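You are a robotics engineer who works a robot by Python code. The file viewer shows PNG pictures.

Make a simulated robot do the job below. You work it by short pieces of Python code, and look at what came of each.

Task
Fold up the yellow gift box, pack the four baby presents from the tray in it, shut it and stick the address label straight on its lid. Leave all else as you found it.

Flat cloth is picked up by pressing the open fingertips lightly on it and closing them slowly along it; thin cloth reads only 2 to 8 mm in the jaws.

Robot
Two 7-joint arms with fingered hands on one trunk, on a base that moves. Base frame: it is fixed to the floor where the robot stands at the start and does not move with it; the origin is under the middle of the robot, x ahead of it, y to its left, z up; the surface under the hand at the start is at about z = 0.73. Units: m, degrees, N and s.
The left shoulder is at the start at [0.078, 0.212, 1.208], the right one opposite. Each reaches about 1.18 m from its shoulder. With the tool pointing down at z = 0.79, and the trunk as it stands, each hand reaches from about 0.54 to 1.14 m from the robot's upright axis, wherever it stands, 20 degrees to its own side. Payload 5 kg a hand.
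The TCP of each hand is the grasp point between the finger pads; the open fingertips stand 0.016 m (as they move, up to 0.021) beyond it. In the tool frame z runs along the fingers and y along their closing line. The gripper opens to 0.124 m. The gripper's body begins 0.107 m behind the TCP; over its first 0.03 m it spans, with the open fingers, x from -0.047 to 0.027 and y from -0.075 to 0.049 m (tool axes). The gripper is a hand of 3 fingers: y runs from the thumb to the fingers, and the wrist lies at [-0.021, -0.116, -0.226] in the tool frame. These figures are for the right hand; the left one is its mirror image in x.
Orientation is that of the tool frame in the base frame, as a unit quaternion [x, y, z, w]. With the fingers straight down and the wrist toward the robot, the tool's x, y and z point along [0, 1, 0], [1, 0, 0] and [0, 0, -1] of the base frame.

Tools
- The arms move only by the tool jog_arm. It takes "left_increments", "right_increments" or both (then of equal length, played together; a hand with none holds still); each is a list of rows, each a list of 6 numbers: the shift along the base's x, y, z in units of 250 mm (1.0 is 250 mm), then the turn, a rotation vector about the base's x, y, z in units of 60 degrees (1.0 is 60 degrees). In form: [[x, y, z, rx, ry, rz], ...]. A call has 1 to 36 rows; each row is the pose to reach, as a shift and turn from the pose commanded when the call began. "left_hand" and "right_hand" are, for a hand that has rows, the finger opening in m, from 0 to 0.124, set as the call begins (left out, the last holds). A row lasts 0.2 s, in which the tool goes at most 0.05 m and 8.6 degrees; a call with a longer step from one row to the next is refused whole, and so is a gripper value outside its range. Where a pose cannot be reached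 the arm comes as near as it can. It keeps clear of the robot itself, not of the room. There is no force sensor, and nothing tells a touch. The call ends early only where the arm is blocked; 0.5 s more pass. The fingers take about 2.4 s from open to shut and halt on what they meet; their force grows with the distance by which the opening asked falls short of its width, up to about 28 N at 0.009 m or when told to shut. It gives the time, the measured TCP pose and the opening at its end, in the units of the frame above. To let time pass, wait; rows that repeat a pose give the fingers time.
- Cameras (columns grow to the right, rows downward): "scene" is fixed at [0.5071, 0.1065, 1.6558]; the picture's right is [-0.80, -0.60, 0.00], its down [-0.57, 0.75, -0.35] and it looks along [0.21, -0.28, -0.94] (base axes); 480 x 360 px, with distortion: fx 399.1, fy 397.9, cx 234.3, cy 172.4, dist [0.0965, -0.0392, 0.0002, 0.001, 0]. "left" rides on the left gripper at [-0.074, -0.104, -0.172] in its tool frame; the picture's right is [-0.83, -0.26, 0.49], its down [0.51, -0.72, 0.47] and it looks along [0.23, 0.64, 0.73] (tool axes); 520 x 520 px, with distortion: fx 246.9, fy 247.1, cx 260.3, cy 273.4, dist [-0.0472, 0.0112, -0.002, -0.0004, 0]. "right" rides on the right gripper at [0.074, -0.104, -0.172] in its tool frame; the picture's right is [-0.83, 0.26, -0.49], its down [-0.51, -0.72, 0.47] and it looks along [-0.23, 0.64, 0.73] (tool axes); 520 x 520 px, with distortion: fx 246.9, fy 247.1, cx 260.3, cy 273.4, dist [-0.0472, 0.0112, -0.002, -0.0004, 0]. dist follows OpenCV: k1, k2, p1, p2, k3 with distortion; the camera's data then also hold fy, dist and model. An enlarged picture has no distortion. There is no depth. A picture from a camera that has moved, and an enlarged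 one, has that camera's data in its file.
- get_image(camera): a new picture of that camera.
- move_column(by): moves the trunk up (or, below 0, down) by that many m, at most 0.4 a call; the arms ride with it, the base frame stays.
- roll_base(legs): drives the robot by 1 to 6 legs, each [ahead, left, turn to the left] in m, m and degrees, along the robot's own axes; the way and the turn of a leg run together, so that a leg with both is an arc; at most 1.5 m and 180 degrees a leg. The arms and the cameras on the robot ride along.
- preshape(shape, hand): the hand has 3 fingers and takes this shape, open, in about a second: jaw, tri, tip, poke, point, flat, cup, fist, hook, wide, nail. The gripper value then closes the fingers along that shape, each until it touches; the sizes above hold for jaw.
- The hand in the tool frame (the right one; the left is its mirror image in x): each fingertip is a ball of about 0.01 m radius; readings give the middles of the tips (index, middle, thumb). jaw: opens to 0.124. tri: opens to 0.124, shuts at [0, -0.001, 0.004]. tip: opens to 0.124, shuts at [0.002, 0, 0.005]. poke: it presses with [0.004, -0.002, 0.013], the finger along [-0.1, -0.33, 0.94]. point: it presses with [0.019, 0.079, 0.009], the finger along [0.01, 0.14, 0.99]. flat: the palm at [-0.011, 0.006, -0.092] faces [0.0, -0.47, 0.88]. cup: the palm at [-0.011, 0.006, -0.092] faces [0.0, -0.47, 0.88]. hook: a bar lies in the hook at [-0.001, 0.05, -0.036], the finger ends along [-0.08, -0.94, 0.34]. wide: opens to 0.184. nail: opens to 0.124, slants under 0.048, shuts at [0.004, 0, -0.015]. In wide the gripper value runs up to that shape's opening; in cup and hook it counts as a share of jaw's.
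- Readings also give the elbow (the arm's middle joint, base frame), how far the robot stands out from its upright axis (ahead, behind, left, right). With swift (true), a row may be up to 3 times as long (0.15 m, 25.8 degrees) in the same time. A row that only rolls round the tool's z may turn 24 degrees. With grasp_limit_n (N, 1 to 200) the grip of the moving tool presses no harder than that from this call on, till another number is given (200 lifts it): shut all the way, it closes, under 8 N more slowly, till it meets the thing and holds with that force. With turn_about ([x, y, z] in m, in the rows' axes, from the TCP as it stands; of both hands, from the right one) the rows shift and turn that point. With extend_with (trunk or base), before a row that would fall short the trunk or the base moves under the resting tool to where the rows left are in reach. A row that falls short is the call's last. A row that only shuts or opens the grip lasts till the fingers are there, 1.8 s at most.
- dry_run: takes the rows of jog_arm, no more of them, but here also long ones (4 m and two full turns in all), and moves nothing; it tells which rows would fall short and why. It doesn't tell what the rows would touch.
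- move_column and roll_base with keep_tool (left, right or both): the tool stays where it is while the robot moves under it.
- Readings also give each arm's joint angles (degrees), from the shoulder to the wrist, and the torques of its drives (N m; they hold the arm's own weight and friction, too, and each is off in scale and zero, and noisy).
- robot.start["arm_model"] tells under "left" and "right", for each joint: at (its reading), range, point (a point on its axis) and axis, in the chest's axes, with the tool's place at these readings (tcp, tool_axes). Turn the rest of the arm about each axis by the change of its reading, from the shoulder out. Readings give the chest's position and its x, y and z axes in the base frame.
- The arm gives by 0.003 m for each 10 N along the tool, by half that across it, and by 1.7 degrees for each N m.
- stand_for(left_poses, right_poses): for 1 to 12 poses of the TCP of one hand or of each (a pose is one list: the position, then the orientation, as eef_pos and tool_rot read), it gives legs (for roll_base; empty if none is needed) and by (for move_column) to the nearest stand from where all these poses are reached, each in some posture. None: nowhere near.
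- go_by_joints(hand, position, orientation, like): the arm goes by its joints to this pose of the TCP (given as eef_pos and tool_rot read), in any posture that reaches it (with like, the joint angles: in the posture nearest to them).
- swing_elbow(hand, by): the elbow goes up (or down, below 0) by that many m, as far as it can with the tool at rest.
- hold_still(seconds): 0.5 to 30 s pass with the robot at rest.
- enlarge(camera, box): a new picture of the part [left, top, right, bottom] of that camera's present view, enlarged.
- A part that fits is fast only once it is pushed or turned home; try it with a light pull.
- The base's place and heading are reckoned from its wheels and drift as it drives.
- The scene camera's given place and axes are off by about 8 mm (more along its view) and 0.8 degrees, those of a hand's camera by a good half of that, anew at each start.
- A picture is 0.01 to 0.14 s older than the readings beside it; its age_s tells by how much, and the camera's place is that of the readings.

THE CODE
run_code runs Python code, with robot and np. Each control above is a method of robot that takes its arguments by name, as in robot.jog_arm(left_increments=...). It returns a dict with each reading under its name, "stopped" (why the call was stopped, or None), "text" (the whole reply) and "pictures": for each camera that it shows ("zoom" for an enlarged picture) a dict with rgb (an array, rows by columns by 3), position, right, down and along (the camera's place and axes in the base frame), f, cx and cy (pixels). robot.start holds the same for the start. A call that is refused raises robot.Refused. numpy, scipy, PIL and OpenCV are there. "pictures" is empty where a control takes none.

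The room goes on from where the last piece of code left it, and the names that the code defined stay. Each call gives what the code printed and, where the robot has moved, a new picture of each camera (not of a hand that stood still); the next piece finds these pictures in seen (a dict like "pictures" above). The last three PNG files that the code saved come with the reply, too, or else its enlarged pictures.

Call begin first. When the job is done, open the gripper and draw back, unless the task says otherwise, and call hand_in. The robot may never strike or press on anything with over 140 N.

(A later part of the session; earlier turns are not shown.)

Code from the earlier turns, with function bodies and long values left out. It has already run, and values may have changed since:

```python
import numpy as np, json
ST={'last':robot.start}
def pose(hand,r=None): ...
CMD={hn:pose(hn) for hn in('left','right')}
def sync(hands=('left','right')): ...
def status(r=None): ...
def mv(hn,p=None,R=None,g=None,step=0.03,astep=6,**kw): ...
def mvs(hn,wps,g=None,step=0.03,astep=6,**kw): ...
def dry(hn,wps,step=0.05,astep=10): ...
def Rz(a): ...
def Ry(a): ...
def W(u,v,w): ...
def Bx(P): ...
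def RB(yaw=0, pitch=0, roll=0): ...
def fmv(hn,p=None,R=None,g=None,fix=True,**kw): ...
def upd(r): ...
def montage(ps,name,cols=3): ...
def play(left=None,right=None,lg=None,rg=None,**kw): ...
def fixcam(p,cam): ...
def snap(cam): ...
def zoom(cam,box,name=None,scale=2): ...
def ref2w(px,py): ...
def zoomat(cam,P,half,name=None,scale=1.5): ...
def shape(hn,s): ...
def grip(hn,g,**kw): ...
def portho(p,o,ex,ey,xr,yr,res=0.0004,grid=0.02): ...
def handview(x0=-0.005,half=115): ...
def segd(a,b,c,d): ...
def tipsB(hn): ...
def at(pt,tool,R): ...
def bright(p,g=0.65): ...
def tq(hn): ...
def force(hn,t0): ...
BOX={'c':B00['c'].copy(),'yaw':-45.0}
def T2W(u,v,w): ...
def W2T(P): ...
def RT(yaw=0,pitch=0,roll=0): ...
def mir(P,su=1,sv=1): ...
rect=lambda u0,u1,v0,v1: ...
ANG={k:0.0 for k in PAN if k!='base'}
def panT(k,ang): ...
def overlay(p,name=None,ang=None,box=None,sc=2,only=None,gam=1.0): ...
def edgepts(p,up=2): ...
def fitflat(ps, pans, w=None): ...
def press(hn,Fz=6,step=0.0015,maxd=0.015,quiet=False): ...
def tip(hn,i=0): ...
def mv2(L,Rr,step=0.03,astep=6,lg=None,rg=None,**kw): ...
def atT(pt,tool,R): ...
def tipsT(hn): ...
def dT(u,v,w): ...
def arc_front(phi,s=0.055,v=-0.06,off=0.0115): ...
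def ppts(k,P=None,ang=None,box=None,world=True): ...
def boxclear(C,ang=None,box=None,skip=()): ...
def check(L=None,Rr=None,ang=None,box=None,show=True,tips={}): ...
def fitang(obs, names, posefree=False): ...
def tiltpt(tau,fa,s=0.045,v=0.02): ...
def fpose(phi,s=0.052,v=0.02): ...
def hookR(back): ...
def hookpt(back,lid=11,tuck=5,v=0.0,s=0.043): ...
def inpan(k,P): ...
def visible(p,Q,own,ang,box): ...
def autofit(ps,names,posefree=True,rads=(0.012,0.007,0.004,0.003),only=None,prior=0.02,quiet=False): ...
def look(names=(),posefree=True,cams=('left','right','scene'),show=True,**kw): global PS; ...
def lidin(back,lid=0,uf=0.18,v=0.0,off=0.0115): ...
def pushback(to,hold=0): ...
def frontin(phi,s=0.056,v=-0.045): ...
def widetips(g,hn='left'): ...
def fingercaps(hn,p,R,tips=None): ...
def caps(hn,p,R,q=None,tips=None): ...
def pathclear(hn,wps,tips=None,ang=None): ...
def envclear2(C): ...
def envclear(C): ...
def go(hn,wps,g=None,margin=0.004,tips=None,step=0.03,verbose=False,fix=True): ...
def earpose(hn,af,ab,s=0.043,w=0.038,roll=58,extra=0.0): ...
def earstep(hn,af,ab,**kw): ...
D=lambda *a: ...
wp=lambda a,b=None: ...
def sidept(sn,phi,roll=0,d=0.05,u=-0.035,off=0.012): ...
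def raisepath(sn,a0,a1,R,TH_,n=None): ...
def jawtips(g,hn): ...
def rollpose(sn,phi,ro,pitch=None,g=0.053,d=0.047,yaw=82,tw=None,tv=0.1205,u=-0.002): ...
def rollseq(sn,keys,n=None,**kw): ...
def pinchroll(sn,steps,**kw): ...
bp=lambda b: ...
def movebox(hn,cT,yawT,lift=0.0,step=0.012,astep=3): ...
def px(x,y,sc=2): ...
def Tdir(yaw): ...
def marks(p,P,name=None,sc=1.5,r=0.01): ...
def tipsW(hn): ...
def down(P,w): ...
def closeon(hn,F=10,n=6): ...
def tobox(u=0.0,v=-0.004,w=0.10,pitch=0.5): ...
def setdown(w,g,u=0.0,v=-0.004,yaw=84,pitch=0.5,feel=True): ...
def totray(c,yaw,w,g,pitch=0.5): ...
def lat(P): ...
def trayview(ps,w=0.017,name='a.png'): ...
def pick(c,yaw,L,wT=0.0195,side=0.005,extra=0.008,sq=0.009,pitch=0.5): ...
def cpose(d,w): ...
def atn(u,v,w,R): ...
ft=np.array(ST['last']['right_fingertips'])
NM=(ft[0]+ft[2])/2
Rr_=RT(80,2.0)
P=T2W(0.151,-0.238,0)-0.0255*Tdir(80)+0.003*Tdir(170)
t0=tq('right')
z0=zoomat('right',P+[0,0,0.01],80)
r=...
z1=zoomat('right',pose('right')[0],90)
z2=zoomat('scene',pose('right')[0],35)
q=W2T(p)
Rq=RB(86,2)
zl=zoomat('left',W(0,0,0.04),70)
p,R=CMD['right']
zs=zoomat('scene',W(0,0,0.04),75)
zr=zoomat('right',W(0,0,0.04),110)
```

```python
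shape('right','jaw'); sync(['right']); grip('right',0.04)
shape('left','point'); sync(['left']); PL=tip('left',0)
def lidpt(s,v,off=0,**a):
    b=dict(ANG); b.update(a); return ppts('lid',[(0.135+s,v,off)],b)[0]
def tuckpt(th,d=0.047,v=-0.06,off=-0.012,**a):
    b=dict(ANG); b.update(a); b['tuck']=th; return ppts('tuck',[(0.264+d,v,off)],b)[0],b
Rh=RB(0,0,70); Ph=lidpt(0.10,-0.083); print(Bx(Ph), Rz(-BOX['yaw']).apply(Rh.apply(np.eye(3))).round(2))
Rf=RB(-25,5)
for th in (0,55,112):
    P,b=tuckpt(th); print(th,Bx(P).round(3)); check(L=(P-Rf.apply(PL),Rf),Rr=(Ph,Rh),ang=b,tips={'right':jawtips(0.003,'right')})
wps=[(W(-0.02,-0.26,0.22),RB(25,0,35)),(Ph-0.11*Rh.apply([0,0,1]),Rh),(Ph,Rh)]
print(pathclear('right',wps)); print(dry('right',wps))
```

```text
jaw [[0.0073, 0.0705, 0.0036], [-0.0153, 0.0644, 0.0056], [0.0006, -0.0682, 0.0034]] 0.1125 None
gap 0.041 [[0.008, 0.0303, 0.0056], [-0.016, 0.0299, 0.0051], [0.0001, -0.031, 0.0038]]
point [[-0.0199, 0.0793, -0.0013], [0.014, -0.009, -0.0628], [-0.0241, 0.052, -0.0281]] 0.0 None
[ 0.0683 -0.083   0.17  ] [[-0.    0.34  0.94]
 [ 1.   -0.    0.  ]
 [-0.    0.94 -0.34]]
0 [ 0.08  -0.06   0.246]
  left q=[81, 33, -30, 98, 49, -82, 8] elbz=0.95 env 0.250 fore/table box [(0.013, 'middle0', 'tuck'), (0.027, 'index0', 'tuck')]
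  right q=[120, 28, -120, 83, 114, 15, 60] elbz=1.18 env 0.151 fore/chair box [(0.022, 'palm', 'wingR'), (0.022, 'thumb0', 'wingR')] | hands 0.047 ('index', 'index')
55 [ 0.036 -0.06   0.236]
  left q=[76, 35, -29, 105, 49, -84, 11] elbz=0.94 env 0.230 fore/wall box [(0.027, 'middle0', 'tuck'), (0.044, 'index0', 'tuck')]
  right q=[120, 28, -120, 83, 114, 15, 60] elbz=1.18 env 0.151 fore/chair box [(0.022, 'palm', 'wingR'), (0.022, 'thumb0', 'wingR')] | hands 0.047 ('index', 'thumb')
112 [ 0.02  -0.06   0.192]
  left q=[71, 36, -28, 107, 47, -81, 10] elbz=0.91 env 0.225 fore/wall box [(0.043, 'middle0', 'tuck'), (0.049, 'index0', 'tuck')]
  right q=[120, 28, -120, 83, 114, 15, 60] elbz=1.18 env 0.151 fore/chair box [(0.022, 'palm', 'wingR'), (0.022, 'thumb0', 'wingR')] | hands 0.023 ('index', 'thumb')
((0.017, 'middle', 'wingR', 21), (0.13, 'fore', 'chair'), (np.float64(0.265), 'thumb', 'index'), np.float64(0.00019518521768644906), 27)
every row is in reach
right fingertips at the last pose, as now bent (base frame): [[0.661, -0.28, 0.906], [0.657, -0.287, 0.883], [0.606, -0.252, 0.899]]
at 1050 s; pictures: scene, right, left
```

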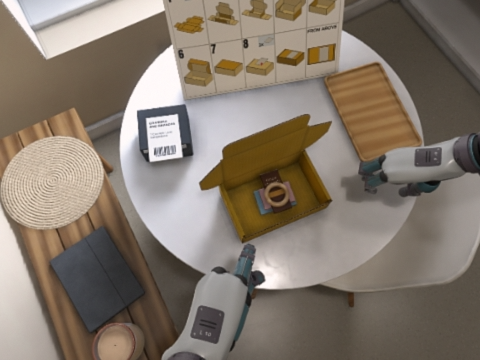

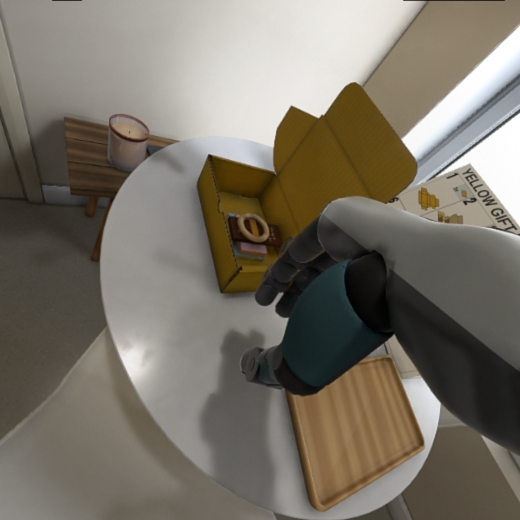

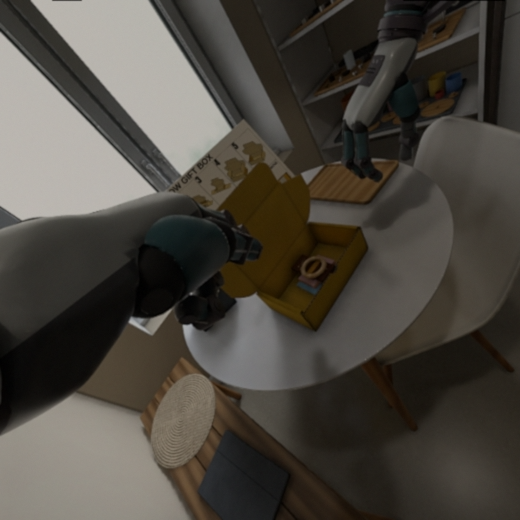

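```python
go('right',wps[:2],verbose=True)
look(['front','back','lid','tuck','wingL','wingR'],prior=0.1,show=False)
zr=zoomat('right',W(-0.03,-0.05,0.06),120,'b.png',2)
Ph=lidpt(0.10,-0.083); Rh=RB(0,0,70)
go('right',[(Ph,Rh)],verbose=True,step=0.02)
look(['back','lid','tuck','wingR'],prior=0.1); print(tipsB('right').round(4),Bx(lidpt(0.1,-0.083))); status()
```

```text
right box (0.035, 'middle', 'wingR', 18) env (0.133, 'middle', 'table') hands (np.float64(0.276), 'index0', 'index') ikerr 0.0 n 19
{'front': 89.1, 'back': 87.9, 'lid': 2.0, 'tuck': 1.0, 'wingL': 19.6, 'wingR': -1.5} T [0.0242 0.0256] 14.58 n 787 med mm 1.2
right box (0.017, 'middle', 'wingR', 2) env (0.131, 'fore', 'chair') hands (np.float64(0.265), 'thumb', 'index') ikerr 0.0002 n 8
{'back': 88.6, 'lid': 1.7, 'tuck': 0.5, 'wingR': 0.1} T [0.0265 0.0256] 14.7 n 700 med mm 1.06
[[ 0.0972 -0.076   0.1761]
 [ 0.0969 -0.0847  0.1537]
 [ 0.0359 -0.0805  0.1689]] [ 0.068 -0.083  0.17 ]
left [0.55   0.0881 1.0016] err [ 0.     -0.0004  0.    ] aerr [0. 0. 0.] gap 0.0 q [49.4, 57.4, 3.7, 117.9, 78.3, -78.2, -9.2] elb [0.2604 0.518  0.9623] wallgap 0.231
right [ 0.6307 -0.2718  0.9018] err [-0.0011 -0.0011  0.0003] aerr [-0.2 -0.3  0.3] gap 0.0406 q [110.9, 31.7, -104.3, 83.4, 130.1, 6.2, 32.5] elb [ 0.0328 -0.5489  1.1117] wallgap 1.294
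t 1056.2 stopped None
at 1056 s; pictures: scene, right, b.png, a.png
```

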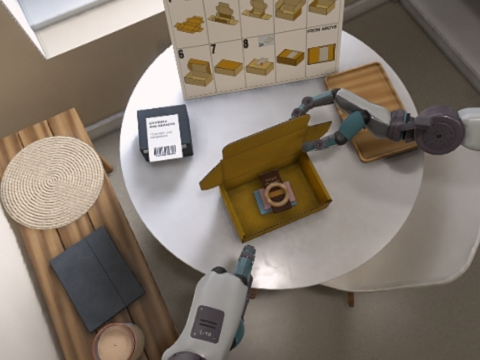

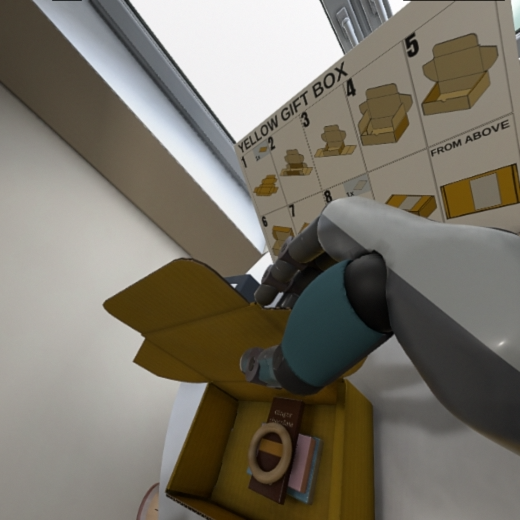

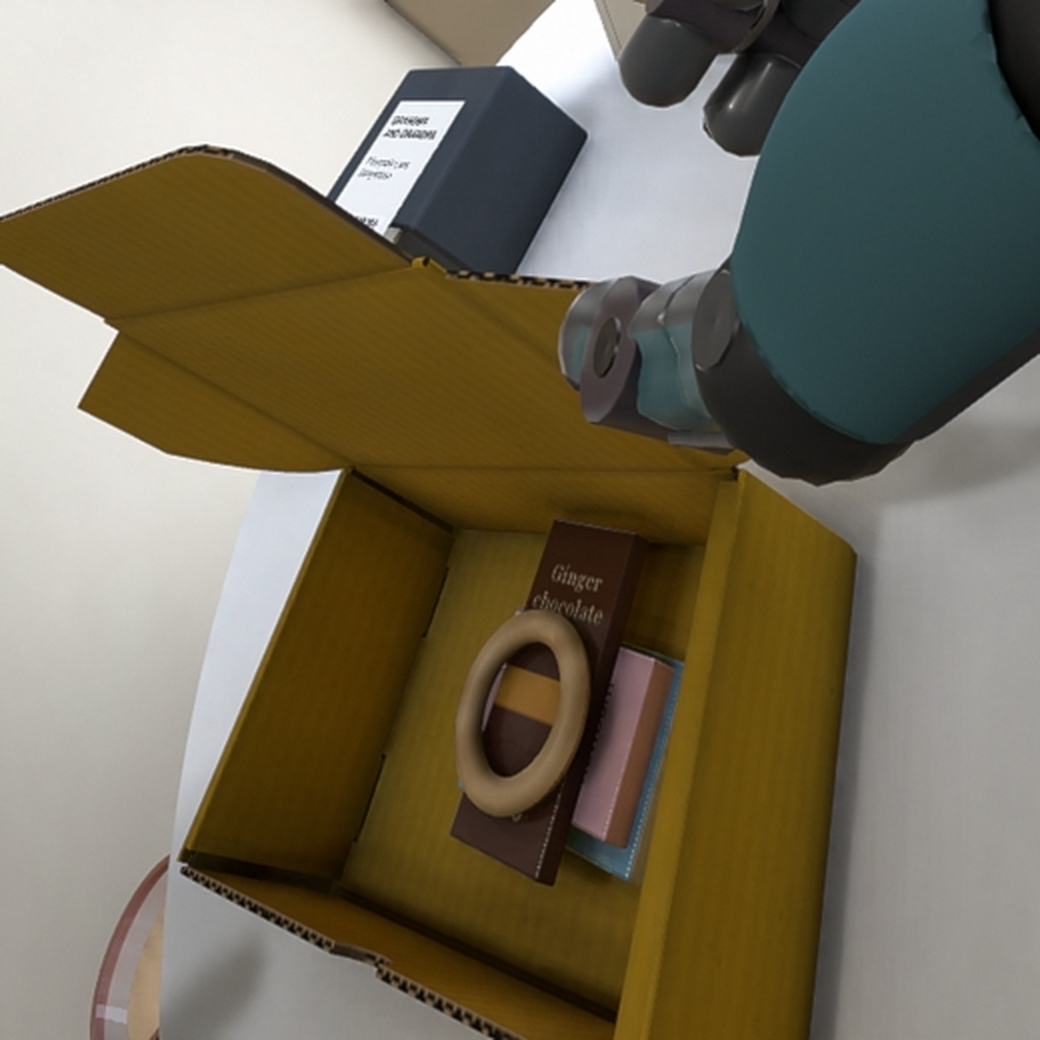

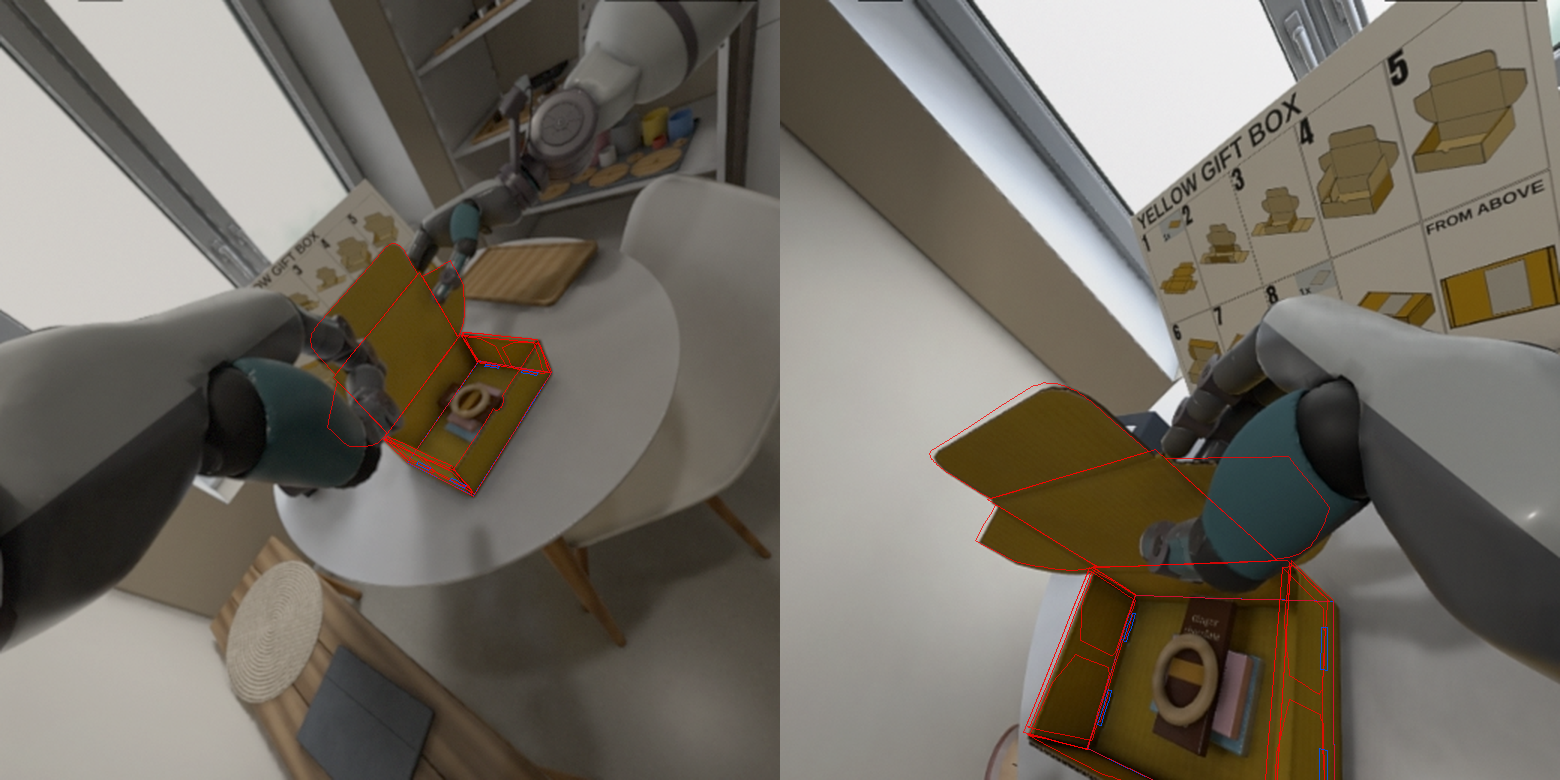

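```python
fmv('right',lidpt(0.10,-0.083),Rh)
grip('right',0.0,grasp_limit_n=200); play(right=[CMD['right']]*2); print(tipsB('right').round(4))
PL=tip('left',0); print(ST['last']['left_fingertips'])
Rf=RB(-25,5)
def lf(P,R=None): R=R or Rf; return (np.array(P)-R.apply(PL),R)
go('left',[lf(W(-0.06,0.02,0.33)),lf(W(0.06,-0.06,0.305)),lf(W(0.098,-0.06,0.29)),lf(W(0.095,-0.06,0.247))],verbose=True,margin=-0.002)
play(left=[lf(tuckpt(th)[0]) for th in np.arange(-8,56,7)])
ANG['tuck']=50
look(['back','lid','tuck','wingR'],prior=0.1); print(tipsB('left')[0].round(4),tipsB('right').round(4)); status()
```

```text
gap 0.0001 [[0.0081, 0.0073, 0.004], [-0.0163, 0.0067, 0.0054], [-0.0009, -0.0104, 0.0031]]
[[ 0.0755 -0.0763  0.1799]
 [ 0.076  -0.0839  0.1533]
 [ 0.0588 -0.0798  0.1694]]
[[-0.0192, 0.0787, -0.0003], [0.0139, -0.0076, -0.07], [-0.0236, 0.0364, -0.0326]]
left box (0.009, 'thumb', 'tuck', 25) env (0.08, 'fore', 'wall') hands (np.float64(0.046), 'index', 'index') ikerr 0.0002 n 26
{'back': 83.8, 'lid': 19.0, 'tuck': 22.6, 'wingR': -1.8} T [0.0339 0.0269] 18.35 n 563 med mm 0.89
[ 0.0262 -0.0611  0.2375] [[ 0.0594 -0.0806  0.1748]
 [ 0.0632 -0.0846  0.1548]
 [ 0.0434 -0.0812  0.1672]]
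left [ 0.5882 -0.161   0.9614] err [ 0.0009 -0.0009  0.0015] aerr [-0.2 -0.2  0.4] gap 0.1192 q [77.2, 35.9, -30.1, 105.5, 49.6, -82.9, 12.2] elb [0.3657 0.3029 0.9402] wallgap 0.382
right [ 0.6323 -0.271   0.8998] err [ 0.0001  0.0005 -0.0017] aerr [-0.7 -0.2  0.2] gap 0.0001 q [111.8, 31.3, -105.6, 83.3, 130.6, 6.7, 32.4] elb [ 0.0369 -0.5492  1.1188] wallgap 1.292
t 1066.8 stopped None
at 1067 s; pictures: scene, right, left, a.png
```

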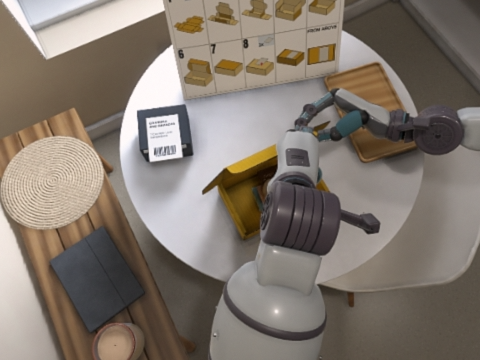

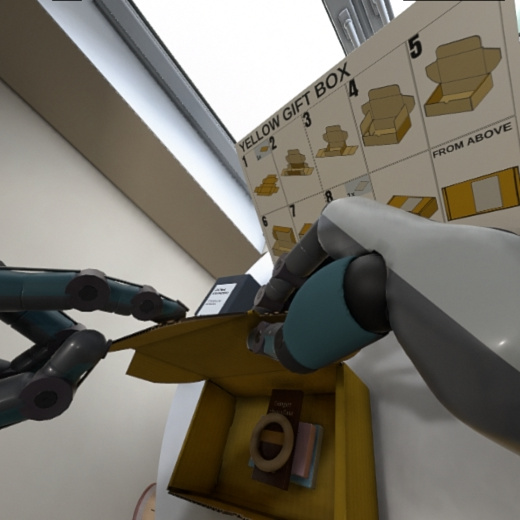

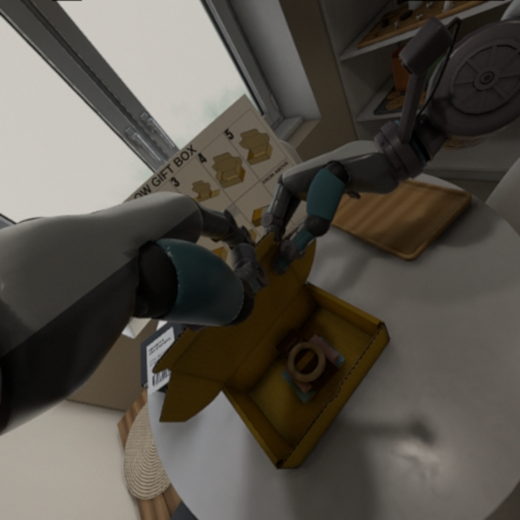

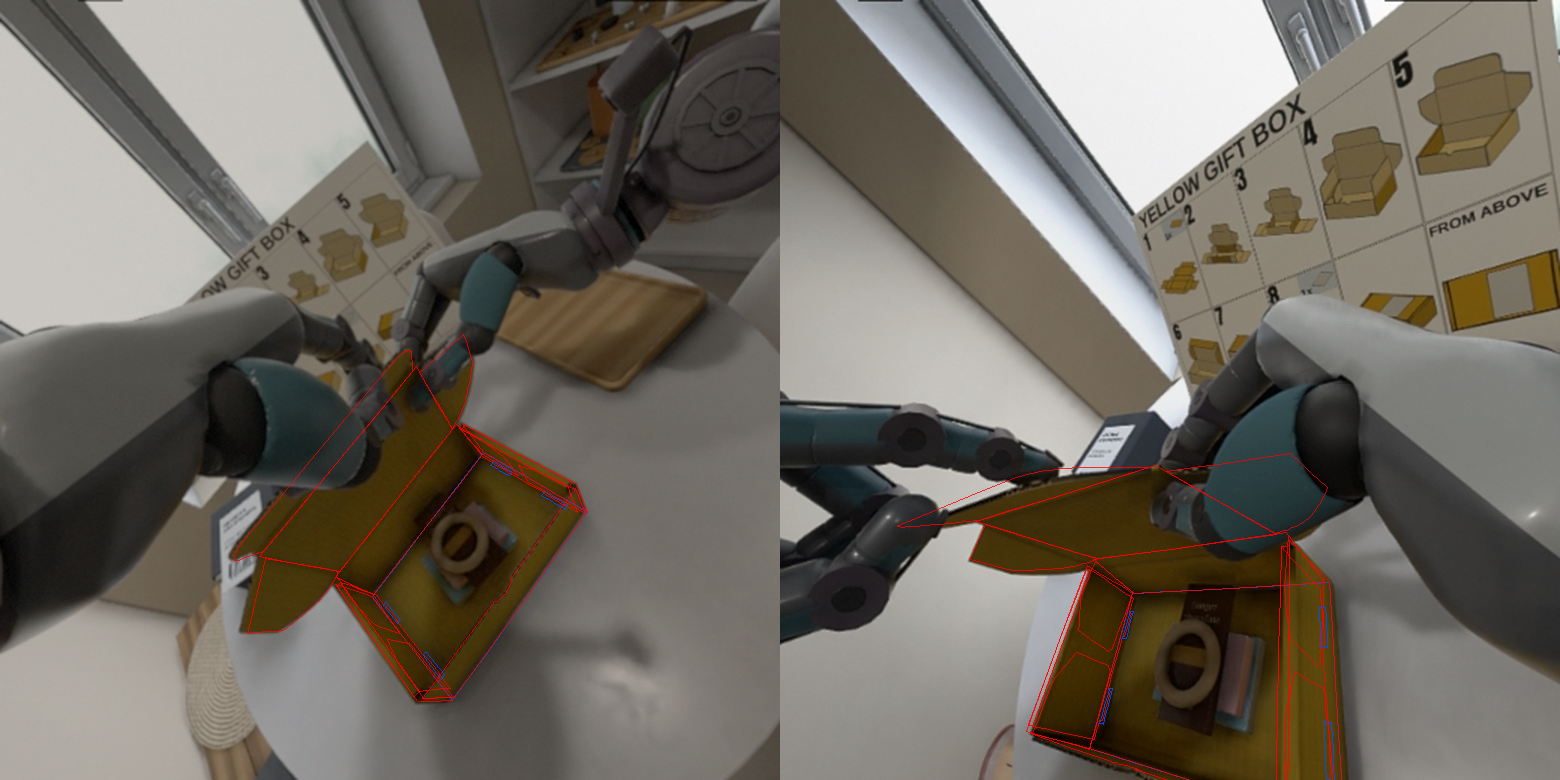

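```python
p,R=CMD['right']; mv('right',p-[0,0,0.002]+D(0.002,0,0),Rz(BOX['yaw'])*Ry(6)*Rz(-BOX['yaw'])*R,astep=3)
look(['back','lid','tuck','wingR'],prior=0.1,show=False)
th0=ANG['tuck']; print(Bx(tuckpt(th0)[0]),tipsB('left')[0])
play(left=[lf(tuckpt(th)[0]) for th in np.arange(th0+8,66,6)])
ANG['tuck']=55
look(['back','lid','tuck','wingR'],prior=0.1); print(Bx(tuckpt(ANG['tuck'])[0]),tipsB('left')[0].round(4),tipsB('right').round(4))
```

```text
{'back': 85.7, 'lid': 16.3, 'tuck': 27.9, 'wingR': -1.0} T [0.0362 0.0278] 18.35 n 556 med mm 0.99
[ 0.0244 -0.06    0.2398] [ 0.0224 -0.0604  0.2358]
{'back': 84.4, 'lid': 17.5, 'tuck': 62.3, 'wingR': -3.2} T [0.0361 0.0261] 18.25 n 540 med mm 0.99
[ 0.005  -0.06    0.2202] [ 0.003  -0.0568  0.2185] [[ 0.0588 -0.0796  0.1749]
 [ 0.0635 -0.0848  0.153 ]
 [ 0.0415 -0.0798  0.1695]]
at 1070 s; pictures: scene, right, left, a.png
```

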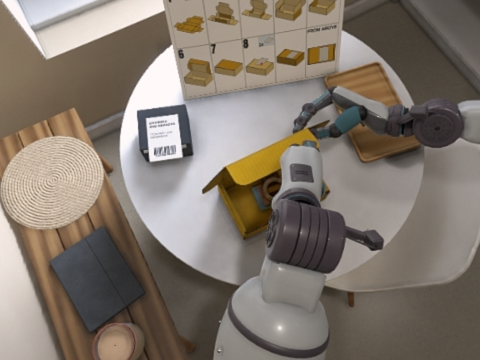

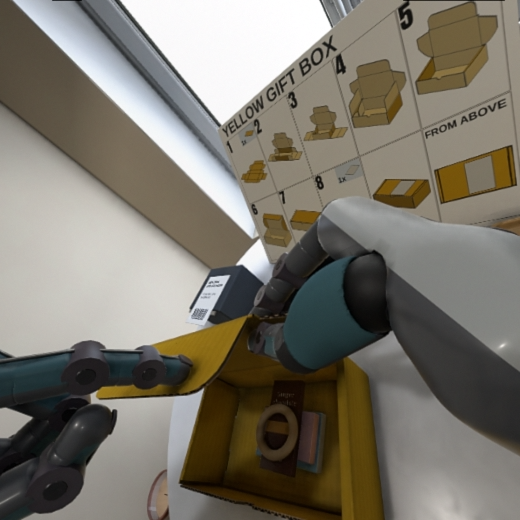

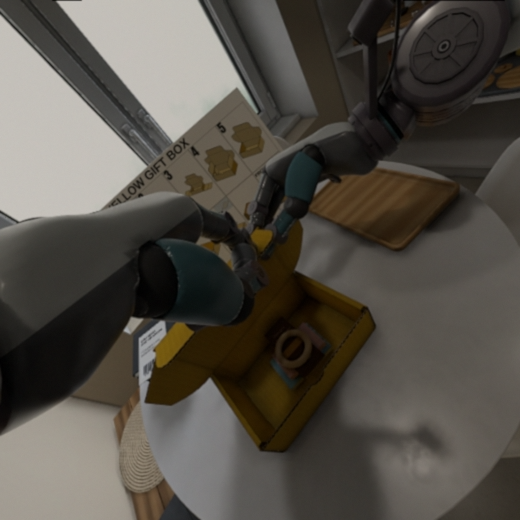

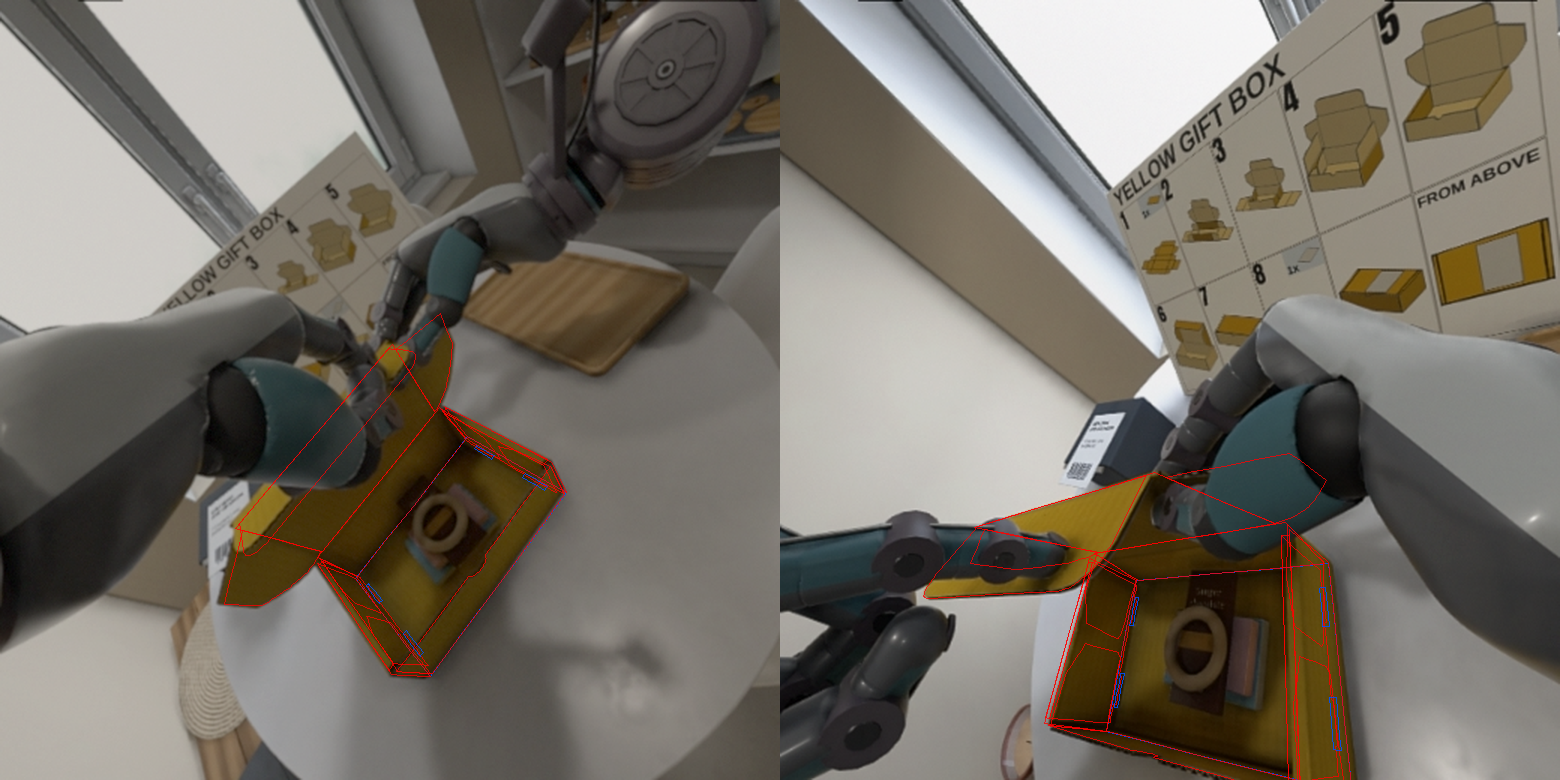

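```python
def lidcoords(P,panel='tuck'):
    o,a,n=ppts(panel,[(0.264,0,0),(0.274,0,0),(0.264,0,0.01)]); return round(float((P-o)@(a-o)/0.01),4),round(float((P-o)@(n-o)/0.01),4)
for k in range(8):
    th=min(ANG['tuck']+9,109)
    mv('left',*lf(tuckpt(th,d=0.044)[0]),step=0.006)
    ANG['tuck']=th-1
    look(['back','lid','tuck'],prior=0.15,show=False); print('   finger d,n',lidcoords(tipsW('left')[0]))
    if ANG['tuck']>105: break
look(['back','lid','tuck','wingR'],prior=0.1)
```

```text
{'back': 84.0, 'lid': 17.6, 'tuck': 71.2} T [0.0359 0.0249] 18.34 n 521 med mm 0.8
   finger d,n (0.0455, -0.0124)
{'back': 85.5, 'lid': 15.3, 'tuck': 72.6} T [0.0358 0.0252] 18.07 n 520 med mm 0.86
   finger d,n (0.0475, -0.0084)
{'back': 86.1, 'lid': 13.8, 'tuck': 71.3} T [0.0347 0.0246] 17.5 n 514 med mm 0.91
   finger d,n (0.047, -0.0061)
{'back': 85.9, 'lid': 13.4, 'tuck': 76.2} T [0.036  0.0235] 17.86 n 517 med mm 0.79
   finger d,n (0.0488, -0.0091)
{'back': 85.7, 'lid': 14.3, 'tuck': 71.4} T [0.0354 0.0241] 17.6 n 514 med mm 0.78
   finger d,n (0.0463, -0.0045)
{'back': 85.6, 'lid': 14.1, 'tuck': 69.4} T [0.0357 0.0241] 17.56 n 530 med mm 0.88
   finger d,n (0.0476, -0.0057)
{'back': 86.4, 'lid': 11.8, 'tuck': 75.8} T [0.0355 0.0239] 17.81 n 537 med mm 0.81
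   finger d,n (0.0497, -0.0108)
{'back': 86.1, 'lid': 12.4, 'tuck': 77.4} T [0.0353 0.0243] 17.71 n 537 med mm 0.84
   finger d,n (0.046, -0.0094)
{'back': 86.6, 'lid': 12.3, 'tuck': 71.0, 'wingR': -6.0} T [0.0351 0.0243] 17.36 n 528 med mm 0.9
at 1075 s; pictures: scene, left, a.png
```

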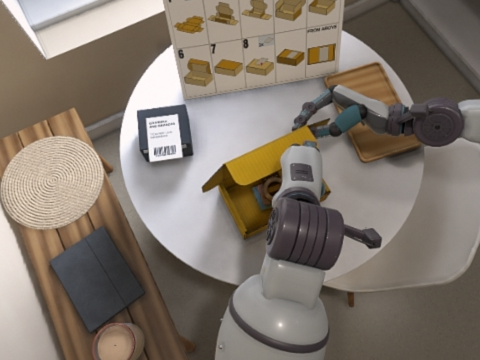

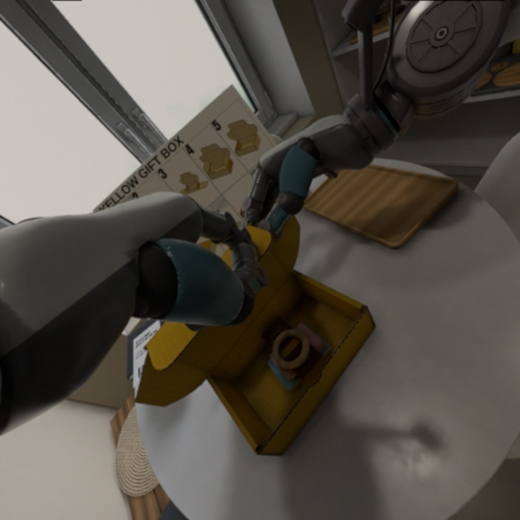

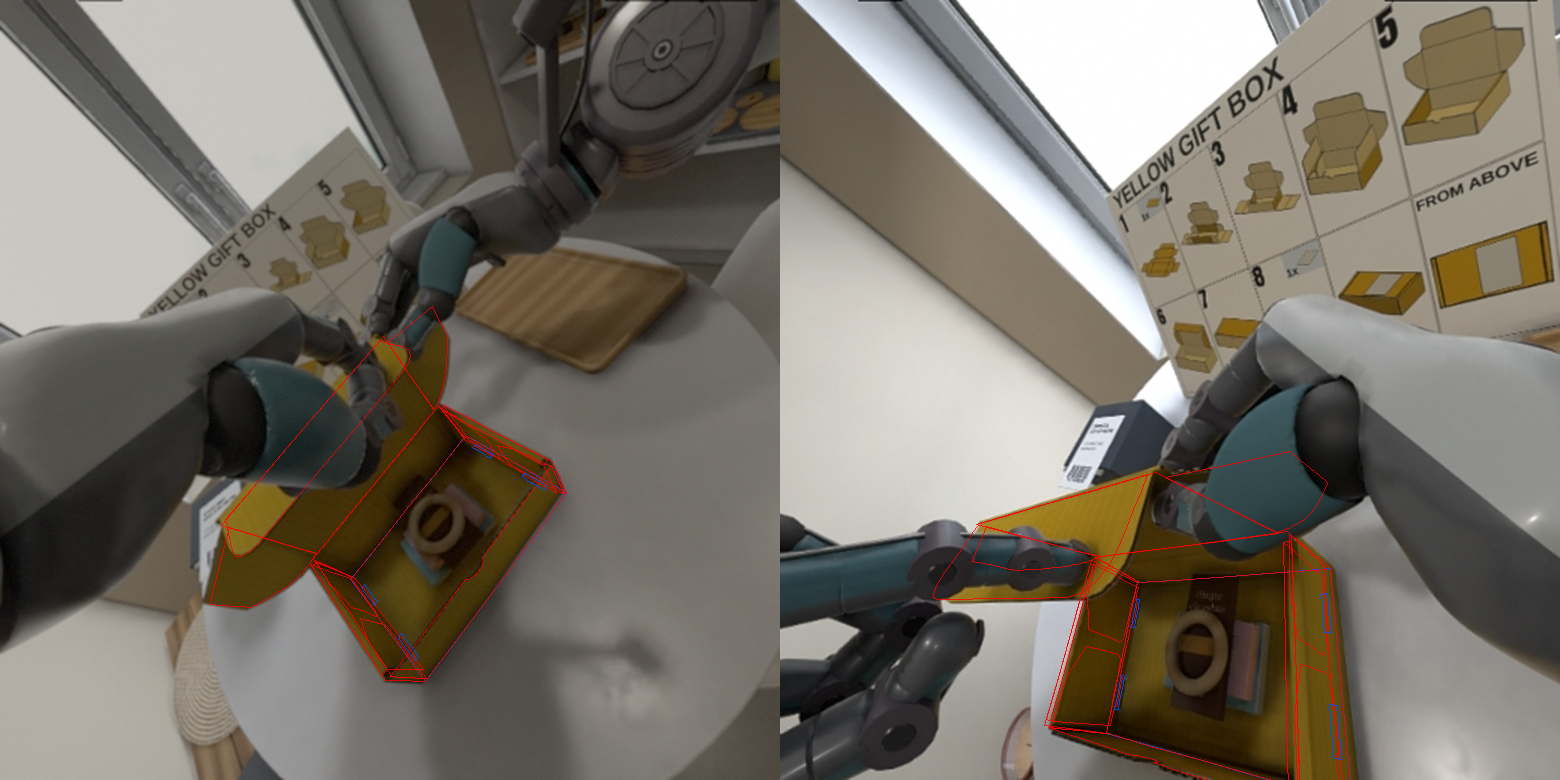

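```python
def tuckfrom(P,off=0.0115):
    b=dict(ANG); b['tuck']=0; o,a,n=ppts('tuck',[(0.264,0,0),(0.274,0,0),(0.264,0,0.01)],b)
    x=(P-o)@(a-o)/0.01; y=(P-o)@(n-o)/0.01; r=np.hypot(x,y)
    return float(np.degrees(np.arctan2(y,x)+np.arcsin(off/r))),float(np.sqrt(r*r-off*off))
ANG['tuck']=tuckfrom(tipsW('left')[0])[0]; print(ANG['tuck'])
for k in range(6):
    th=min(ANG['tuck']+9,111)
    mv('left',*lf(tuckpt(th,d=0.044)[0]),step=0.006)
    ANG['tuck']=tuckfrom(tipsW('left')[0])[0]
    look(['back','lid'],prior=0.15,show=False); ANG['tuck'],d=tuckfrom(tipsW('left')[0]); print('   tuck',round(ANG['tuck'],1),'d',round(d,4))
    if ANG['tuck']>106: break
look([],posefree=False)
```

```text
79.26142667180652
{'back': 86.6, 'lid': 12.3} T [0.0359 0.0253] 17.76 n 521 med mm 0.92
   tuck 82.4 d 0.0483
{'back': 86.9, 'lid': 10.9} T [0.0356 0.0238] 17.38 n 531 med mm 0.79
   tuck 87.4 d 0.0473
{'back': 87.0, 'lid': 10.6} T [0.0352 0.024 ] 17.28 n 530 med mm 0.97
   tuck 92.9 d 0.0444
{'back': 85.9, 'lid': 12.6} T [0.0361 0.0237] 17.42 n 529 med mm 0.78
   tuck 93.8 d 0.0439
{'back': 87.4, 'lid': 9.9} T [0.0346 0.0246] 17.23 n 514 med mm 0.95
   tuck 101.1 d 0.0442
{'back': 85.3, 'lid': 13.9} T [0.036  0.0243] 17.33 n 521 med mm 1.0
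   tuck 102.6 d 0.0451
at 1079 s; pictures: scene, left, a.png
```

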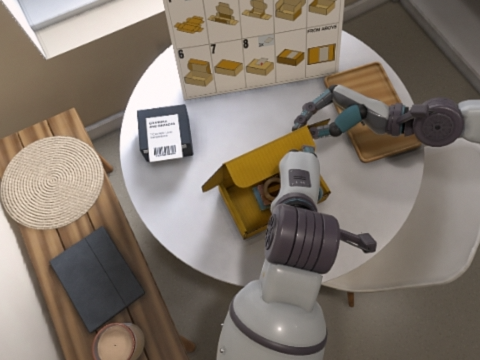

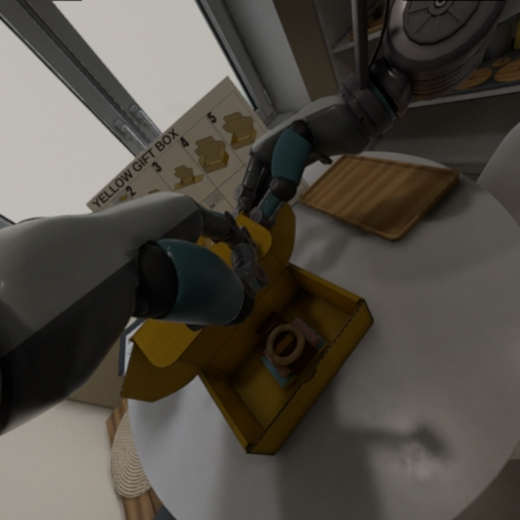

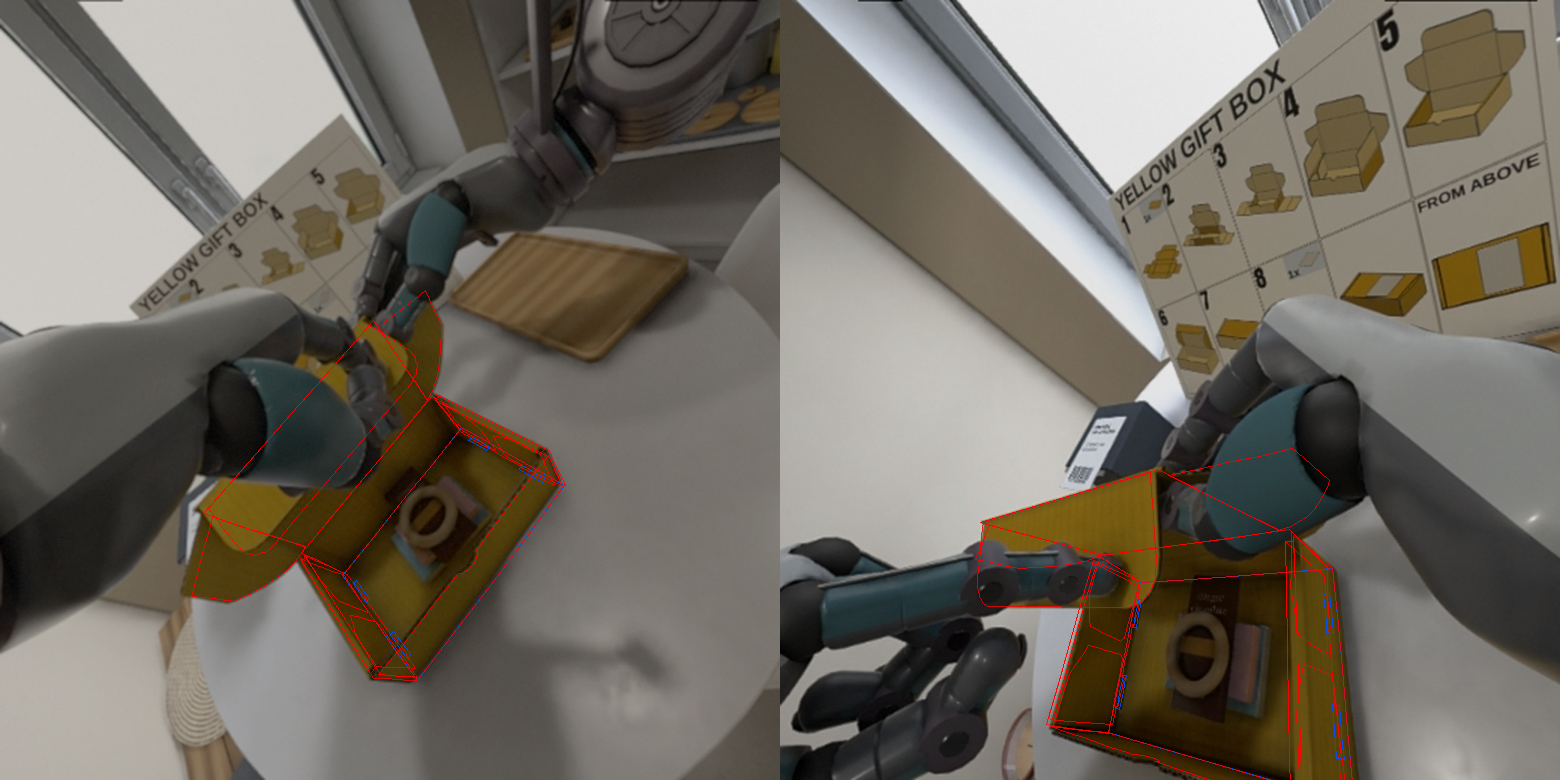

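```python
mv('left',*lf(tuckpt(113,d=0.044)[0]),step=0.006)
print(tuckfrom(tipsW('left')[0]))
play(left=[lf(tuckpt(th,d=0.046)[0]) for th in np.arange(105,50,-7)])
p,R=CMD['left']; mv('left',p+D(-0.02,0.03,0.03),R)
ANG['tuck']=68
look(['back','lid','tuck','wingR','wingL'],prior=0.1)
```

```text
(106.9080594962215, 0.04213447325926557)
{'back': 90.3, 'lid': 6.7, 'tuck': 63.8, 'wingR': 6.0, 'wingL': -8.4} T [0.0348 0.0238] 17.5 n 463 med mm 1.06
at 1083 s; pictures: scene, left, a.png
```

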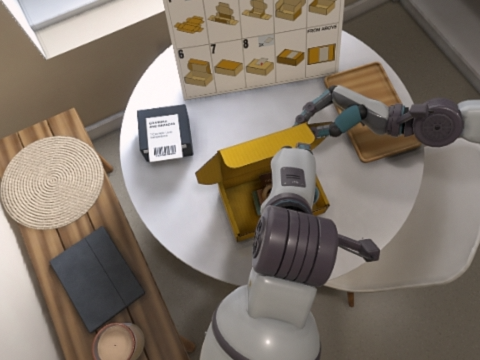

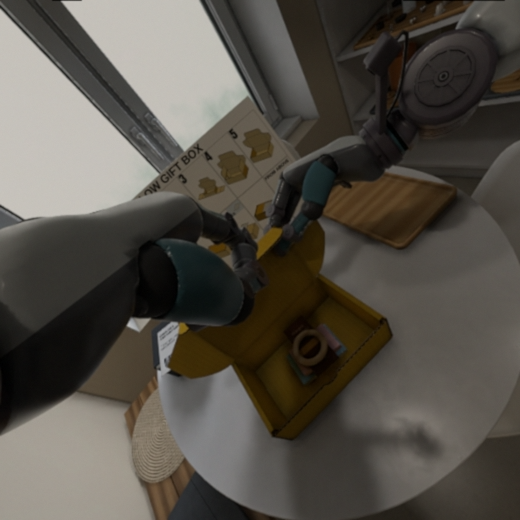

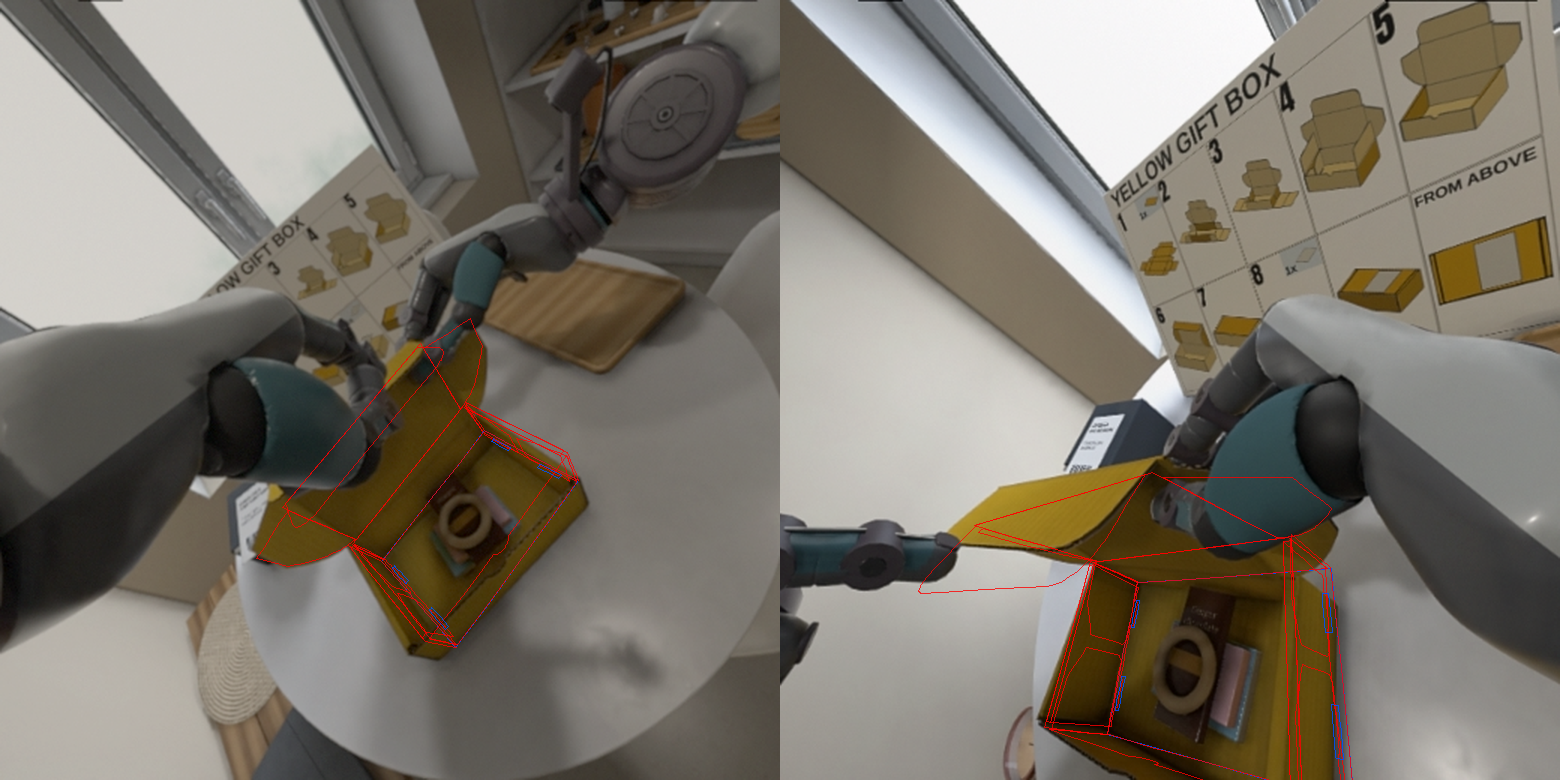

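```python
p,R=CMD['right']; mv('right',p+[0,0,0.002],Rz(BOX['yaw'])*Ry(-6)*Rz(-BOX['yaw'])*R,astep=2)
grip('right',0.04)
p,R=CMD['right']; mv('right',p-0.10*R.apply([0,0,1]),R,step=0.02)
BOX['c']=T2W(0.024,0.025,0); BOX['yaw']=-45+14; ANG.update(back=88,lid=2,tuck=65,wingL=18,wingR=0)
look(['back','lid','tuck'],prior=0.05,show=False,rads=(0.02,0.012,0.007,0.004))
look(['front','back','lid','tuck','wingR','wingL'],prior=0.1)
```

```text
gap 0.041 [[0.0078, 0.0299, 0.0055], [-0.0146, 0.0297, 0.0046], [0.0004, -0.0307, 0.0034]]
{'back': 87.2, 'lid': 4.2, 'tuck': 76.0} T [0.0263 0.0283] 13.02 n 697 med mm 1.04
{'front': 88.1, 'back': 86.7, 'lid': 5.2, 'tuck': 75.2, 'wingR': -0.3, 'wingL': 20.1} T [0.0267 0.0286] 12.78 n 708 med mm 0.89
at 1087 s; pictures: scene, right, a.png
```

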